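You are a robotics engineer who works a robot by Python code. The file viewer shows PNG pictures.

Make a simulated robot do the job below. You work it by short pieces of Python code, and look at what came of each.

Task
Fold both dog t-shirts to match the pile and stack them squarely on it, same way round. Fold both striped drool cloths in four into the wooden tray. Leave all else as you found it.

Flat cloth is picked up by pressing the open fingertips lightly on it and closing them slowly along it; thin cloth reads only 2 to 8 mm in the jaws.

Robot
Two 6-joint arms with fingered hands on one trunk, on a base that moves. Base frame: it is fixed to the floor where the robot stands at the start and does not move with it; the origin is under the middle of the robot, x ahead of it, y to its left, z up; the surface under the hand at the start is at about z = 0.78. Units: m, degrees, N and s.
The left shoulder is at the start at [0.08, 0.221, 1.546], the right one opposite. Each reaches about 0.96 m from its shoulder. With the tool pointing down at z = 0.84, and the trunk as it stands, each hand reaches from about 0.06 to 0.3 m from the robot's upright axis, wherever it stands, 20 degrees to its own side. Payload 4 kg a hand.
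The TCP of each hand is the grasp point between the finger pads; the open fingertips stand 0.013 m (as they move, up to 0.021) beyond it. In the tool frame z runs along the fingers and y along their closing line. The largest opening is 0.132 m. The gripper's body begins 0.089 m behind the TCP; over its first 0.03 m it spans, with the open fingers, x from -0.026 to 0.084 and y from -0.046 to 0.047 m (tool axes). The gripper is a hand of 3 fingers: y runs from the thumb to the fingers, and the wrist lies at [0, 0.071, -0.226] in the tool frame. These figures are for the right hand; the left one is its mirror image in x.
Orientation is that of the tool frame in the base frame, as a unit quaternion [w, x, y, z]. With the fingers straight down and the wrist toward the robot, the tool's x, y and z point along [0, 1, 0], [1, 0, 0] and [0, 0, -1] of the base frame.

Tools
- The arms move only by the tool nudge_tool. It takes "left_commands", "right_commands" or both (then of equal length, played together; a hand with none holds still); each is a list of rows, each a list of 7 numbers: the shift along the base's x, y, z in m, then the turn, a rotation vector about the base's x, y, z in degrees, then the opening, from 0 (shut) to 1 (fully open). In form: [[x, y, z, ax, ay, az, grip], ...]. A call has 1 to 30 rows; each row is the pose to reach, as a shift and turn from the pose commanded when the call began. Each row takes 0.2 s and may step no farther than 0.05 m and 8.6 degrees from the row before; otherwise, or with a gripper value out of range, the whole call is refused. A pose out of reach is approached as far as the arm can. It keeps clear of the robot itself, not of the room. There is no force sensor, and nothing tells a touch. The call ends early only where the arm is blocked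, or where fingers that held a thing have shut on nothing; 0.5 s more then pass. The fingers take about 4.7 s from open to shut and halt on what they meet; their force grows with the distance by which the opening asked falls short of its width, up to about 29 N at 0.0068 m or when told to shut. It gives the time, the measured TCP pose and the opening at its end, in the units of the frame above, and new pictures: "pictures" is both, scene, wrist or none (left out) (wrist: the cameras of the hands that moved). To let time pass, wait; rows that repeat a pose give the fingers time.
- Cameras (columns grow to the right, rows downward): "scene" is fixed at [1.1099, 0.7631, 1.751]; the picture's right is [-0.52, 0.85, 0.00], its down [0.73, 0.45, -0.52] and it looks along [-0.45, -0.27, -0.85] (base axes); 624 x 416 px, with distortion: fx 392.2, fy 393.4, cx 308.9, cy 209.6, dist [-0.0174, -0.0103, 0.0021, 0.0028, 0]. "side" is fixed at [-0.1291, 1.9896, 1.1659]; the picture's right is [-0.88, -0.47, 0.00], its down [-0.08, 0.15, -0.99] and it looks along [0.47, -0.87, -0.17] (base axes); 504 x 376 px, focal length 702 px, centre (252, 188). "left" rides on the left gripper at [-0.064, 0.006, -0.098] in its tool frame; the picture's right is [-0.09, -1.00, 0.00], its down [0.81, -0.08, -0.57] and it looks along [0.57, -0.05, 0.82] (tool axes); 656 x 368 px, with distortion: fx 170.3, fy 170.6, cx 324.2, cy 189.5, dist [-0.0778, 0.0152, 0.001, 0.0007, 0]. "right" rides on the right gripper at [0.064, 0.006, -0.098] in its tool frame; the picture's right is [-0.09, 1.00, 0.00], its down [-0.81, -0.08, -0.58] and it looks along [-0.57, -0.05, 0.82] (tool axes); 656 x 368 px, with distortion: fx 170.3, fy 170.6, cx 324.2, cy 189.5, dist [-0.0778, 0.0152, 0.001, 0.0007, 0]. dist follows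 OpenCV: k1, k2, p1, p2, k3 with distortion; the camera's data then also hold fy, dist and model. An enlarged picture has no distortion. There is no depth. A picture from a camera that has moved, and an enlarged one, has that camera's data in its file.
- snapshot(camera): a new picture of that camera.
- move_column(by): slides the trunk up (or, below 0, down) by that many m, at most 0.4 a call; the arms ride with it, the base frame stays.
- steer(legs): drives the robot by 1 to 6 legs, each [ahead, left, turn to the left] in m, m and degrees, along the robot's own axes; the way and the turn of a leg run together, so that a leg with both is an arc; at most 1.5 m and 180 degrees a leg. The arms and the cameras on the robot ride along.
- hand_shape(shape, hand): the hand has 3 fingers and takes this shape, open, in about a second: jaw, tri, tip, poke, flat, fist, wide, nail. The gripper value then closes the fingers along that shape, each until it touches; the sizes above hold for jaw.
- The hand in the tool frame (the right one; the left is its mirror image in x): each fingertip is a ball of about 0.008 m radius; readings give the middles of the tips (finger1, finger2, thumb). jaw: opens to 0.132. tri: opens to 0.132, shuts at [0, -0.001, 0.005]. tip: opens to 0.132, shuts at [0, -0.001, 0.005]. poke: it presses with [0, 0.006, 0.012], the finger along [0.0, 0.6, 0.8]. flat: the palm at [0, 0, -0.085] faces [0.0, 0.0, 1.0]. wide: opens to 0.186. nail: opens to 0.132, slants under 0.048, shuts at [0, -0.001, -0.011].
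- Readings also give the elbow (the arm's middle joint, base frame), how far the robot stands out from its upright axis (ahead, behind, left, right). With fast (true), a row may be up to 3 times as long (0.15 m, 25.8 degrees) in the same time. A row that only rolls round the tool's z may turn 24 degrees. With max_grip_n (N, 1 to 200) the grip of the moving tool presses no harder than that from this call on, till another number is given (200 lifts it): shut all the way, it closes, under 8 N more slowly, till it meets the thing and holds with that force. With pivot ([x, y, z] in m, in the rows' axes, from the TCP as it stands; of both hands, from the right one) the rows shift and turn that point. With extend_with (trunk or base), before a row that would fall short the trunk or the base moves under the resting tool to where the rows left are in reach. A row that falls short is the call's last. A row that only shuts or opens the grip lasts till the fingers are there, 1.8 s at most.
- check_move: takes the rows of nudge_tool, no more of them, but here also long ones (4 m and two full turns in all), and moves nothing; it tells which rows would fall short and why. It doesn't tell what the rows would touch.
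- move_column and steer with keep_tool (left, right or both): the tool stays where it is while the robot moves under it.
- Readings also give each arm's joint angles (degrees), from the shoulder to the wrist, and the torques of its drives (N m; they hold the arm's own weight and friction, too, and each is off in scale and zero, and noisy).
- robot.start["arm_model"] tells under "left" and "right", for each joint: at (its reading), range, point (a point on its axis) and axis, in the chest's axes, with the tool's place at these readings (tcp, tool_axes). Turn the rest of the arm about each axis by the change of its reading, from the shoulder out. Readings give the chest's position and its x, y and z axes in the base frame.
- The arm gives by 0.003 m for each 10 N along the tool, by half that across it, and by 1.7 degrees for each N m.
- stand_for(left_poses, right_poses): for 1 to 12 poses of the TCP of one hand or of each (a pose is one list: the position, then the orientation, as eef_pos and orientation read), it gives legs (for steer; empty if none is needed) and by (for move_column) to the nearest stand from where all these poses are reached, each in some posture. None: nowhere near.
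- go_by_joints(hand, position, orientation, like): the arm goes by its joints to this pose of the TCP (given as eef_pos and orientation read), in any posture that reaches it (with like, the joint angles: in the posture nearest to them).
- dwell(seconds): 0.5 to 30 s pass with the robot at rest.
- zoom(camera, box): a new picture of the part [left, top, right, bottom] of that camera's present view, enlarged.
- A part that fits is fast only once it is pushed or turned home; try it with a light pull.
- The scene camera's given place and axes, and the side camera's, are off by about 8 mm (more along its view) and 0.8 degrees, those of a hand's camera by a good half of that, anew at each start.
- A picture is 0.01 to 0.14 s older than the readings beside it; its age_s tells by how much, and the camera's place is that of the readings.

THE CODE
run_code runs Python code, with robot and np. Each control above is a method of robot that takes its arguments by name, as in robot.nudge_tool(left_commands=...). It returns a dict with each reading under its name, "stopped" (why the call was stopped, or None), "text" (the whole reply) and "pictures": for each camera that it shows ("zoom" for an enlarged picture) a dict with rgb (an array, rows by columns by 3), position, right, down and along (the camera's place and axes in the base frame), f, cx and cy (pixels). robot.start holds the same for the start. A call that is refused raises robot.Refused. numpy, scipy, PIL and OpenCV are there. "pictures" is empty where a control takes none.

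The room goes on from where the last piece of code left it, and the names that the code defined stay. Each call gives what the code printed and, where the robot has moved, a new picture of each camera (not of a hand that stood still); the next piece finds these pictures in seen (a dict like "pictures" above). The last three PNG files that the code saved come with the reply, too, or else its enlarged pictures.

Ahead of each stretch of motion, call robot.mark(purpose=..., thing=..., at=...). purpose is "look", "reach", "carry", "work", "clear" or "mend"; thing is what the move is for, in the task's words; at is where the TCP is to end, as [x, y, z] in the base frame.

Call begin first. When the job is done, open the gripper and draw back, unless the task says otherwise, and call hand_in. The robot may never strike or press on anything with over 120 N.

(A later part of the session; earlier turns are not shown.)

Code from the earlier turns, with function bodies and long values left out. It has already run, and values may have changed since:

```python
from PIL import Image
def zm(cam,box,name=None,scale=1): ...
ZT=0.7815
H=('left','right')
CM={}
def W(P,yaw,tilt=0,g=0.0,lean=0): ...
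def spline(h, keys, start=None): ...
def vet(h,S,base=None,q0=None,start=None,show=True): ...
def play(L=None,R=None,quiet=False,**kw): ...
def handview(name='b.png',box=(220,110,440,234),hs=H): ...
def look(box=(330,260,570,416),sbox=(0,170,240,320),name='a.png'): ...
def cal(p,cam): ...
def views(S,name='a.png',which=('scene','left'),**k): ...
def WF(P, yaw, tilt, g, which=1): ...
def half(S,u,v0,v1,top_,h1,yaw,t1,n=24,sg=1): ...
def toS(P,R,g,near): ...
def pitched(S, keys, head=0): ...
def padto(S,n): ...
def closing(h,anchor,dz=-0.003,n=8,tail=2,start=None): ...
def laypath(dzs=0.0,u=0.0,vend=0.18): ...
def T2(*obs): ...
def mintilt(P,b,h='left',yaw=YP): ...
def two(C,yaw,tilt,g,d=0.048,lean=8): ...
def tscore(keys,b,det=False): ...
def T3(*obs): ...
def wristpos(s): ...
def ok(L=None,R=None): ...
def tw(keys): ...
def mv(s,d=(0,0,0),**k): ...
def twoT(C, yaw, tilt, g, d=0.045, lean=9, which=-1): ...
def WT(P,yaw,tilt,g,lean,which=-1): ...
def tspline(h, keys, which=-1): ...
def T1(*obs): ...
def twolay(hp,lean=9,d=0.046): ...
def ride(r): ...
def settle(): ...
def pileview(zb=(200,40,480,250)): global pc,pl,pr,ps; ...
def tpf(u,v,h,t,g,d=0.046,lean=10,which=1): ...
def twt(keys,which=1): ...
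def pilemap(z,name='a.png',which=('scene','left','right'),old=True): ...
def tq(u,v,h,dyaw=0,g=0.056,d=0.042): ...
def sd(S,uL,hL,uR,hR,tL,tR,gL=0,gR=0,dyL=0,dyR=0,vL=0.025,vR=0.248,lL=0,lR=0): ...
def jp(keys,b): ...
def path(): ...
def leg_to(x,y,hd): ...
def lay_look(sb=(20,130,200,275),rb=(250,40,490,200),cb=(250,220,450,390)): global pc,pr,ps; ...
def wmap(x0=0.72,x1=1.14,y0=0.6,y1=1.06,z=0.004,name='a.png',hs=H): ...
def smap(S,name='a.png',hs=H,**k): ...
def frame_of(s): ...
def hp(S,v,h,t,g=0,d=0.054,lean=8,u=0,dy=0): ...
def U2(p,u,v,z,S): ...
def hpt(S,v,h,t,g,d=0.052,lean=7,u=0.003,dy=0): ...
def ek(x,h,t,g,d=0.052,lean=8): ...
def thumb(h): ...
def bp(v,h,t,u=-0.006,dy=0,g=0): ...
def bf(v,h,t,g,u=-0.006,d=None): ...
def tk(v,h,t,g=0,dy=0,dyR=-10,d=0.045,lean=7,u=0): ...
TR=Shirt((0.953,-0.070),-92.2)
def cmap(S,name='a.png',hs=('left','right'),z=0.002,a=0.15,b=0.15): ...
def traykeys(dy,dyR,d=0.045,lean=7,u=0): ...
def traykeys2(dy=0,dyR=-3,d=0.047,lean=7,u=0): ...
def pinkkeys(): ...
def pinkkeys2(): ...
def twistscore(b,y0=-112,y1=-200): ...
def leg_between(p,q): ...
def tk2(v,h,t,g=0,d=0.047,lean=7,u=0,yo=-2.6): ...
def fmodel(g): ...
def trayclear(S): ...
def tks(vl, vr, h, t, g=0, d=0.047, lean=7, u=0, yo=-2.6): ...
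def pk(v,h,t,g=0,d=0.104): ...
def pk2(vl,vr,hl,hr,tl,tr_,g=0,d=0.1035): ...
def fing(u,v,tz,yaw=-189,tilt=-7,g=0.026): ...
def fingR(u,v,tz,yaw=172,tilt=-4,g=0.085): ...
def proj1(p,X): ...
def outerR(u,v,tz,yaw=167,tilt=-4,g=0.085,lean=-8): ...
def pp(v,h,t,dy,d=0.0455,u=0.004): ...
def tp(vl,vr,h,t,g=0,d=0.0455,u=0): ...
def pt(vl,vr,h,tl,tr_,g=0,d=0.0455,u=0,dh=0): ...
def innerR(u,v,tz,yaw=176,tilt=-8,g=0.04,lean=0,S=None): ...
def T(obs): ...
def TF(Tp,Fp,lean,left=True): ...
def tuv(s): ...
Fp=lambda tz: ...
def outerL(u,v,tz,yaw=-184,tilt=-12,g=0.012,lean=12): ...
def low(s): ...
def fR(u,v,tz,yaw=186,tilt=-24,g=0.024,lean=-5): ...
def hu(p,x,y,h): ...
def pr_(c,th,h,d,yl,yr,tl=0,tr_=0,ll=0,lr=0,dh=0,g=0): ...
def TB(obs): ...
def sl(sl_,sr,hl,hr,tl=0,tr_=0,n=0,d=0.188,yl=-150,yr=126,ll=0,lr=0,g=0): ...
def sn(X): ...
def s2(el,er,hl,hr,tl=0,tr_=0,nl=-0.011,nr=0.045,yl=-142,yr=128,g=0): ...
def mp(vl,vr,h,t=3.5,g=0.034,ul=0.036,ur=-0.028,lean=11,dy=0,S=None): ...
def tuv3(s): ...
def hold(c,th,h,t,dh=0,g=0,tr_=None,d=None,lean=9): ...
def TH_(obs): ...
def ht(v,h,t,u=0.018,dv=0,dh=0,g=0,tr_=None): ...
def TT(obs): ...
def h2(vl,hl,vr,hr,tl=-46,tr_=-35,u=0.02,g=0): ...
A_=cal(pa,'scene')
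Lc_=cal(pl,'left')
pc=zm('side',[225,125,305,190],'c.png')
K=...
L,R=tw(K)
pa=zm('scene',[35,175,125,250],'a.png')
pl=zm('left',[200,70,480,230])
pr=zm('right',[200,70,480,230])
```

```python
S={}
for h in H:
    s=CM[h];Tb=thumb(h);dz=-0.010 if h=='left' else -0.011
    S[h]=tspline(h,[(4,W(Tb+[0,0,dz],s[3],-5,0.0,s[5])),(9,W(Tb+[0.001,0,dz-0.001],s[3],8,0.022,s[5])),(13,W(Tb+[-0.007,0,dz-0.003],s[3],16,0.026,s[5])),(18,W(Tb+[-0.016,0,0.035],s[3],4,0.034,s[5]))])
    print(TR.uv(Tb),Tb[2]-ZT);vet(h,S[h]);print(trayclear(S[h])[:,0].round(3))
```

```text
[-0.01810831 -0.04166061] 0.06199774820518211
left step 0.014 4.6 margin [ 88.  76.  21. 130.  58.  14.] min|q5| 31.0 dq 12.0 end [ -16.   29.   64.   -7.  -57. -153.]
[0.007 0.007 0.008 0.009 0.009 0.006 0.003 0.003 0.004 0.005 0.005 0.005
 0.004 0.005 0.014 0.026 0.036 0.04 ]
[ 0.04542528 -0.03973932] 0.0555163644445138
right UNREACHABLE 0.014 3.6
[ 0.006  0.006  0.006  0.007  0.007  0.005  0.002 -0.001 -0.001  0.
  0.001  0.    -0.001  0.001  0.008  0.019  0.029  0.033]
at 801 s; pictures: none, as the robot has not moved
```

```python
S={}
for h in H:
    s=CM[h];Tb=thumb(h);dz=-0.009 if h=='left' else -0.004;dy=0 if h=='left' else -4
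    S[h]=tspline(h,[(4,W(Tb+[0.001,0,dz],s[3]+dy*0.5,-5,0.0,s[5])),(9,W(Tb+[0.002,0,dz-0.001],s[3]+dy,7,0.021,s[5])),(13,W(Tb+[-0.005,0,dz-0.001],s[3]+dy,11,0.025,s[5])),(19,W(Tb+[-0.016,0,0.04],s[3]+dy,1,0.034,s[5]))])
    vet(h,S[h]);print(trayclear(S[h])[:,0].round(3))
assert min(trayclear(S[h])[:,0].min() for h in H)>0.002
ok(S['left'],S['right'])
robot.mark(purpose='clear',thing='pink drool cloth',at=S['left'][-1][:3].tolist())
r=play(S['left'],S['right'])
cmap(TR,'c.png',hs=('scene','left','right'),z=0.02,a=0.12,b=0.12);pa=zm('scene',[35,175,125,250],'a.png');handview('b.png',box=(200,80,480,240))
```

```text
left step 0.012 4.6 margin [ 88.  83.  35. 130.  59.  16.] min|q5| 31.0 dq 7.0 end [ -17.   27.   68.   -9.  -56. -152.]
[0.007 0.008 0.009 0.01  0.01  0.008 0.005 0.004 0.005 0.006 0.005 0.005
 0.004 0.005 0.011 0.021 0.031 0.039 0.042]
right step 0.011 3.6 margin [ 90.  78.  26. 155.  62.   6.] min|q5| 26.0 dq 9.0 end [ -16.   29.   64.   -3.  -53. -161.]
[0.007 0.008 0.01  0.011 0.011 0.009 0.006 0.004 0.004 0.005 0.005 0.005
 0.003 0.004 0.009 0.017 0.026 0.033 0.036]
left [ 0.8716 -0.0495  0.8863] [-180.4    1.3    8.9] err [ 1.  -0.  -1.6] open 0.0325 tipz [0.0902 0.0941 0.0925] q [-16.9, 26.6, 0.0, 68.8, -8.9, -56.5, -152.0]
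right [ 0.87   -0.1115  0.8812] [175.5   0.9  -9.2] err [-0.1  1.1 -0.2] open 0.0334 tipz [0.0852 0.0886 0.087 ] q [-16.3, 27.8, 0.0, 65.9, -2.9, -53.7, -161.1]
t 805.3 base [0.1955, -0.0116, -6.0] cz 1.4364 stopped None
at 805 s; pictures: scene, right, left, side, c.png, a.png, b.png
```

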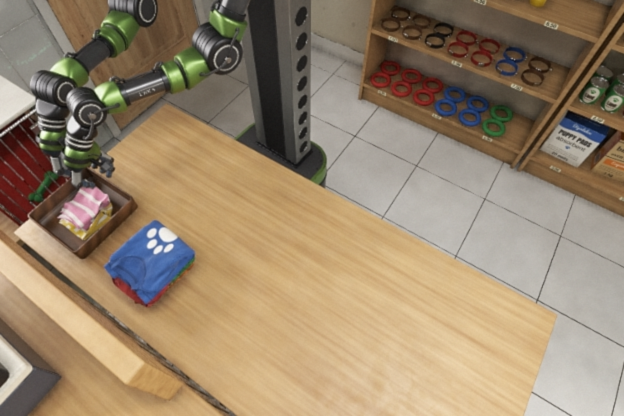

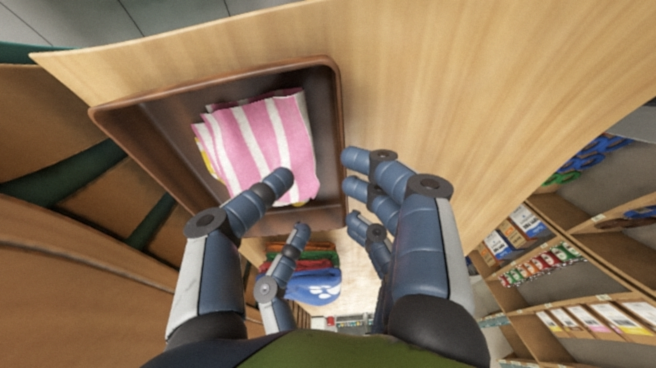

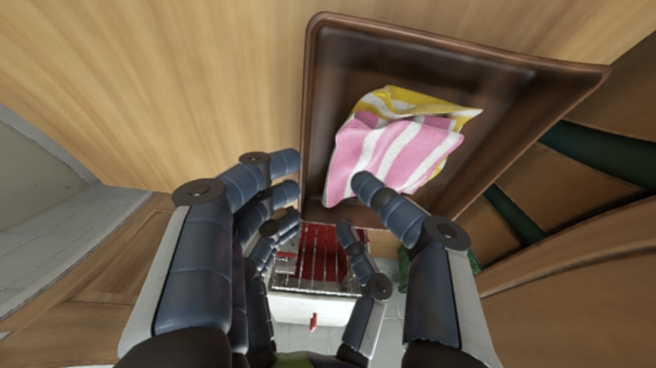

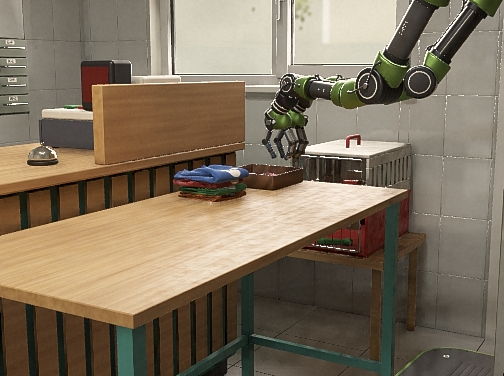

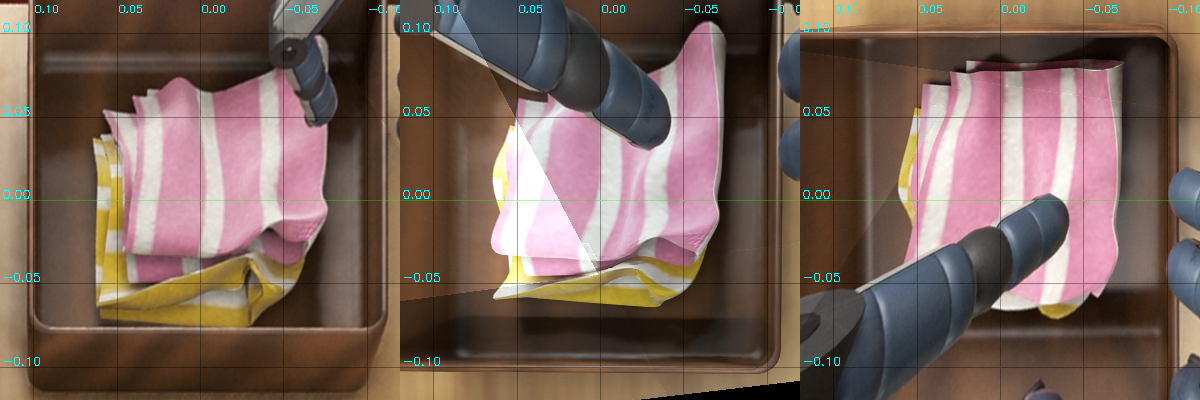

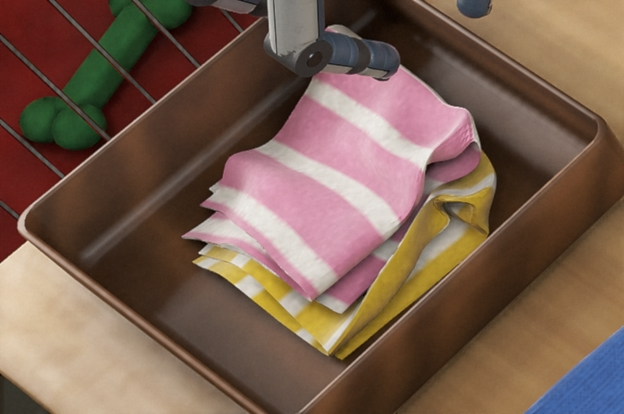

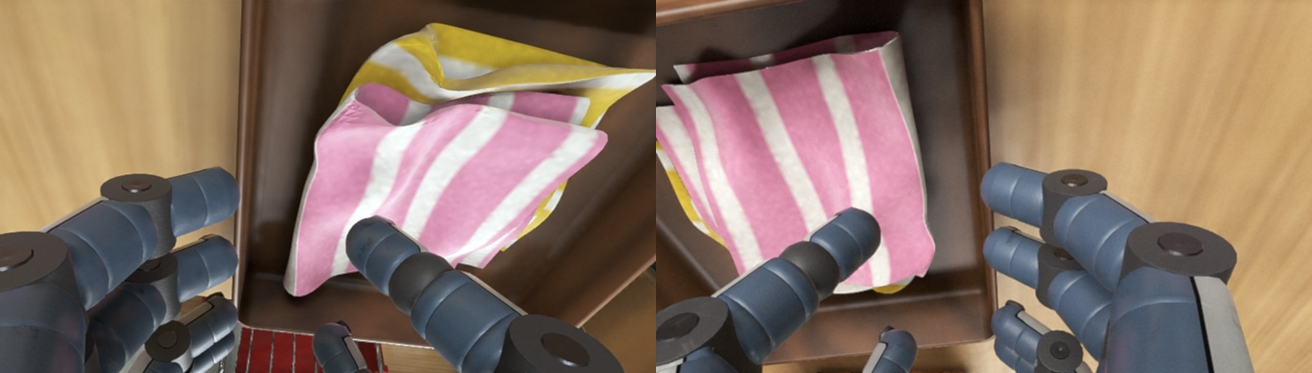

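```python
pa=zm('scene',[52,185,116,242],'a.png');pr=zm('right',[180,75,330,215],'b.png');pl=zm('left',[315,80,495,215],'c.png')
print(pa['rgb'].shape,pr['rgb'].shape,pl['rgb'].shape)
```

```text
(414, 624, 3) (373, 656, 3) (373, 656, 3)
at 805 s; pictures: a.png, b.png, c.png
```

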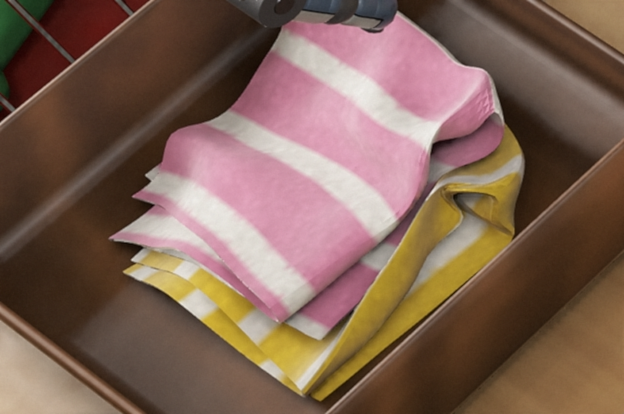

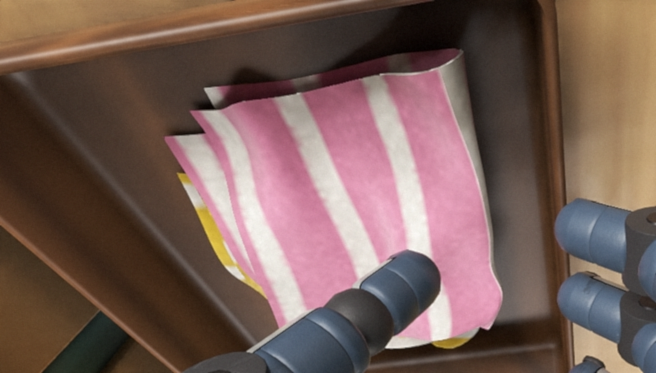

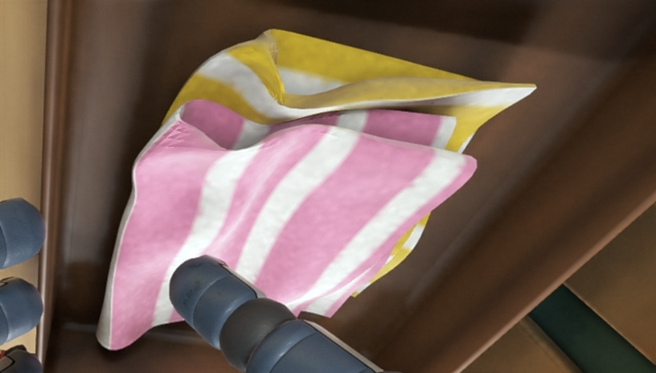

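```python
A_=cal(pa,'scene');Lc_=cal(pl,'left');Rc_=cal(pr,'right')
print('c1',TT([(A_,109,238),(Rc_,165,137)]))
print('c2',TT([(A_,132,196),(Rc_,190,111)]))
print('c3',TT([(A_,145,175),(Rc_,204,89)]))
print('yellow c',TT([(A_,123,272),(Rc_,177,174)]))
print('top crease end',TT([(A_,280,323),(Lc_,474,158)]))
print('bottom crease end',TT([(A_,320,339),(Lc_,456,118)]))
print('yellow top far-left',TT([(A_,303,393),(Lc_,535,86)]))
print('pink centre',TT([(A_,487,72),(Lc_,180,112)]))
print('fold open end',TT([(Rc_,458,52),(Lc_,103,347)]))
print('yellow near-left',TT([(A_,513,236),(Lc_,270,30)]))
ps=zm('side',[235,150,310,200],'a.png')
```

```text
c1 (array([0.0658, 0.0569, 0.0068]), array([0.0003, 0.0003]))
c2 (array([0.074 , 0.0395, 0.0074]), array([0.0002, 0.0002]))
c3 (array([0.0802, 0.0302, 0.0051]), array([0., 0.]))
yellow c (array([0.0496, 0.0638, 0.0057]), array([0.0002, 0.0002]))
top crease end (array([-0.0387,  0.0481,  0.0323]), array([0.0029, 0.0029]))
bottom crease end (array([-0.0467,  0.0431,  0.0191]), array([0.0022, 0.0022]))
yellow top far-left (array([-0.0606,  0.062 ,  0.0198]), array([0.0021, 0.0021]))
pink centre (array([-0.0496, -0.066 ,  0.0673]), array([0., 0.]))
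fold open end (array([ 0.086 , -0.0729,  0.0368]), array([0.0014, 0.0014]))
yellow near-left (array([-0.0618, -0.0308,  0.0044]), array([0.0016, 0.0016]))
at 805 s; pictures: a.png
```

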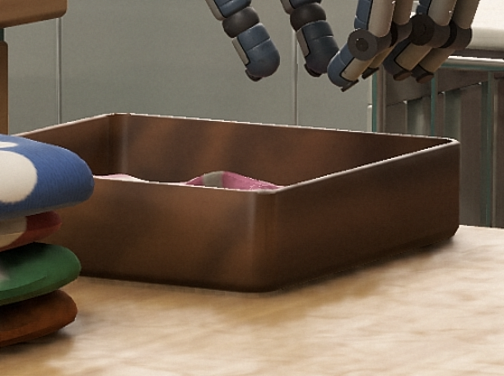

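```python
L=spline('left',[(5,mv(CM['left'],(-0.03,0.015,0.05),g=0.055,tilt=-3)),(22,W([0.60,0.15,ZT+0.22],-168,-12,0.132,4))])
R=spline('right',[(5,mv(CM['right'],(-0.03,-0.015,0.05),g=0.055,tilt=-3)),(22,W([0.58,-0.20,ZT+0.22],168,-12,0.132,-4))])
vet('left',L);vet('right',R);ok(L,R)
robot.mark(purpose='clear',thing='pink drool cloth',at=L[-1][:3].tolist())
r=play(L,R)
zm('scene',[15,150,215,315],'a.png');zm('side',[160,140,320,215],'b.png')
Image.fromarray(np.hstack([robot.start['pictures']['scene']['rgb'],robot.snapshot(camera='scene')['pictures']['scene']['rgb']])).save('c.png')
```

```text
left step 0.025 1.4 margin [ 90.  41.   4. 142.  42.  19.] min|q5| 56.0 dq 5.0 end [ -12.  -25.  143.  -22.  -70. -150.]
right step 0.022 1.1 margin [ 88.  45.   7. 145.  44.  10.] min|q5| 53.0 dq 5.0 end [ -19.  -21.  140.  -19.  -70. -154.]
left [0.6004 0.15   1.    ] [-168.2  -12.     3.9] err [ 0.4  0.  -1.5] open 0.132 tipz [0.1892 0.1911 0.2219] q [-12.0, -25.7, 0.0, 143.1, -22.3, -69.9, -149.8]
right [ 0.5797 -0.1991  1.0016] [168.1 -12.   -4. ] err [-0.3  0.9  0.1] open 0.1315 tipz [0.1904 0.1927 0.2231] q [-19.6, -21.5, 0.0, 140.7, -18.7, -70.2, -154.2]
t 810.3 base [0.1955, -0.0116, -6.0] cz 1.4364 stopped None
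at 810 s; pictures: scene, right, left, side, a.png, b.png, c.png
```

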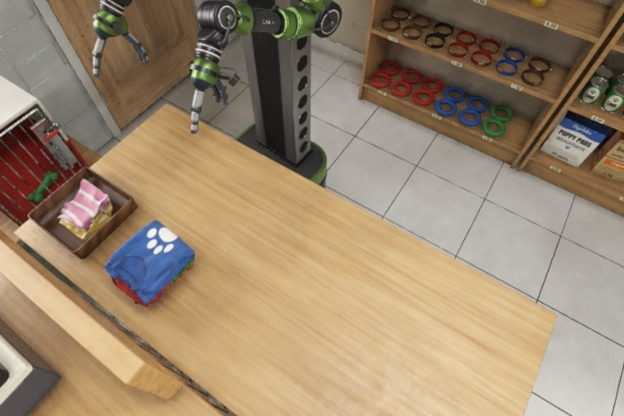

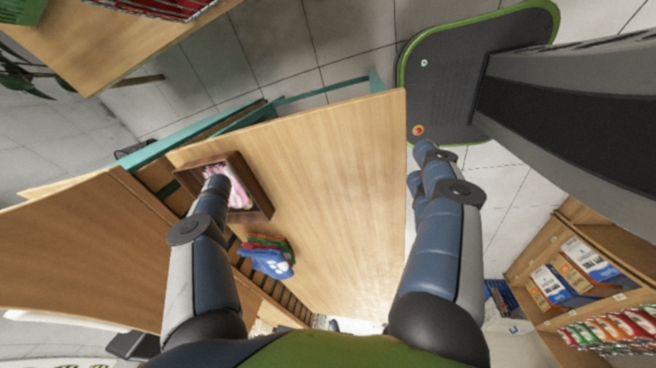

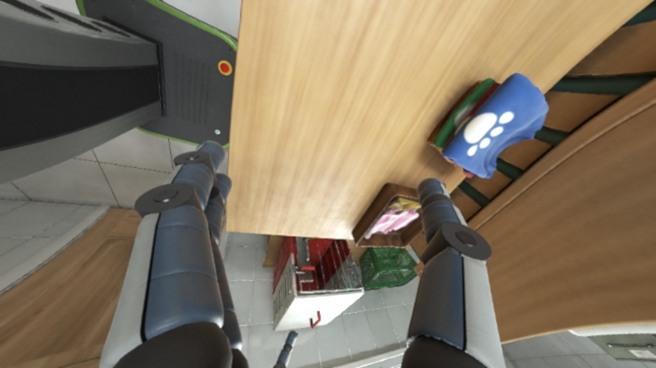

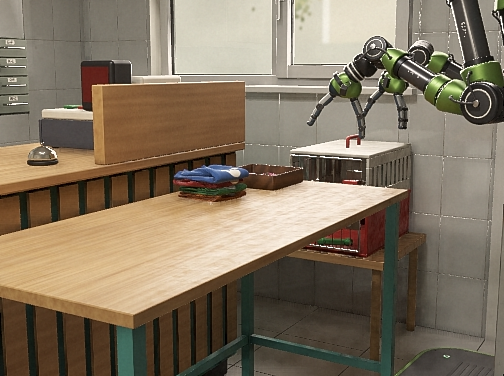

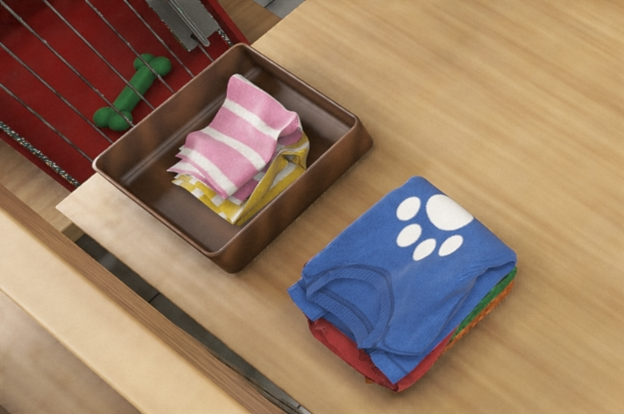

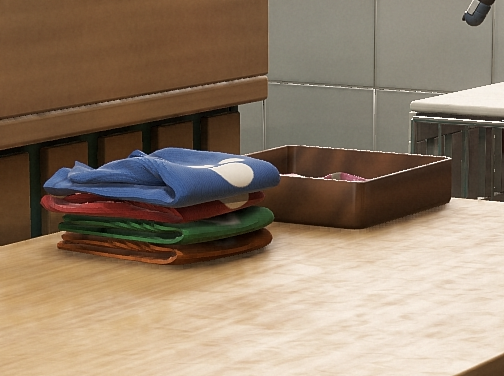

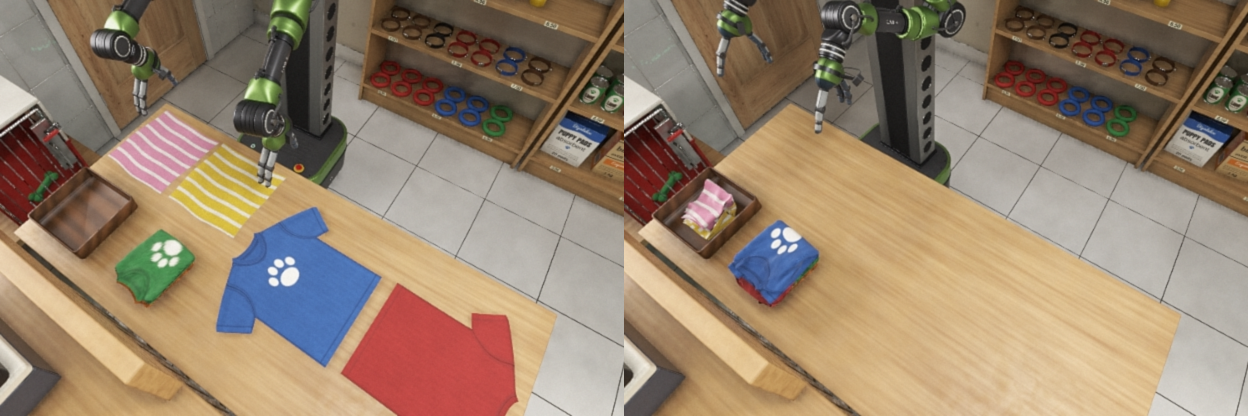

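Request:
hand_in()

```text
Handed in.
```

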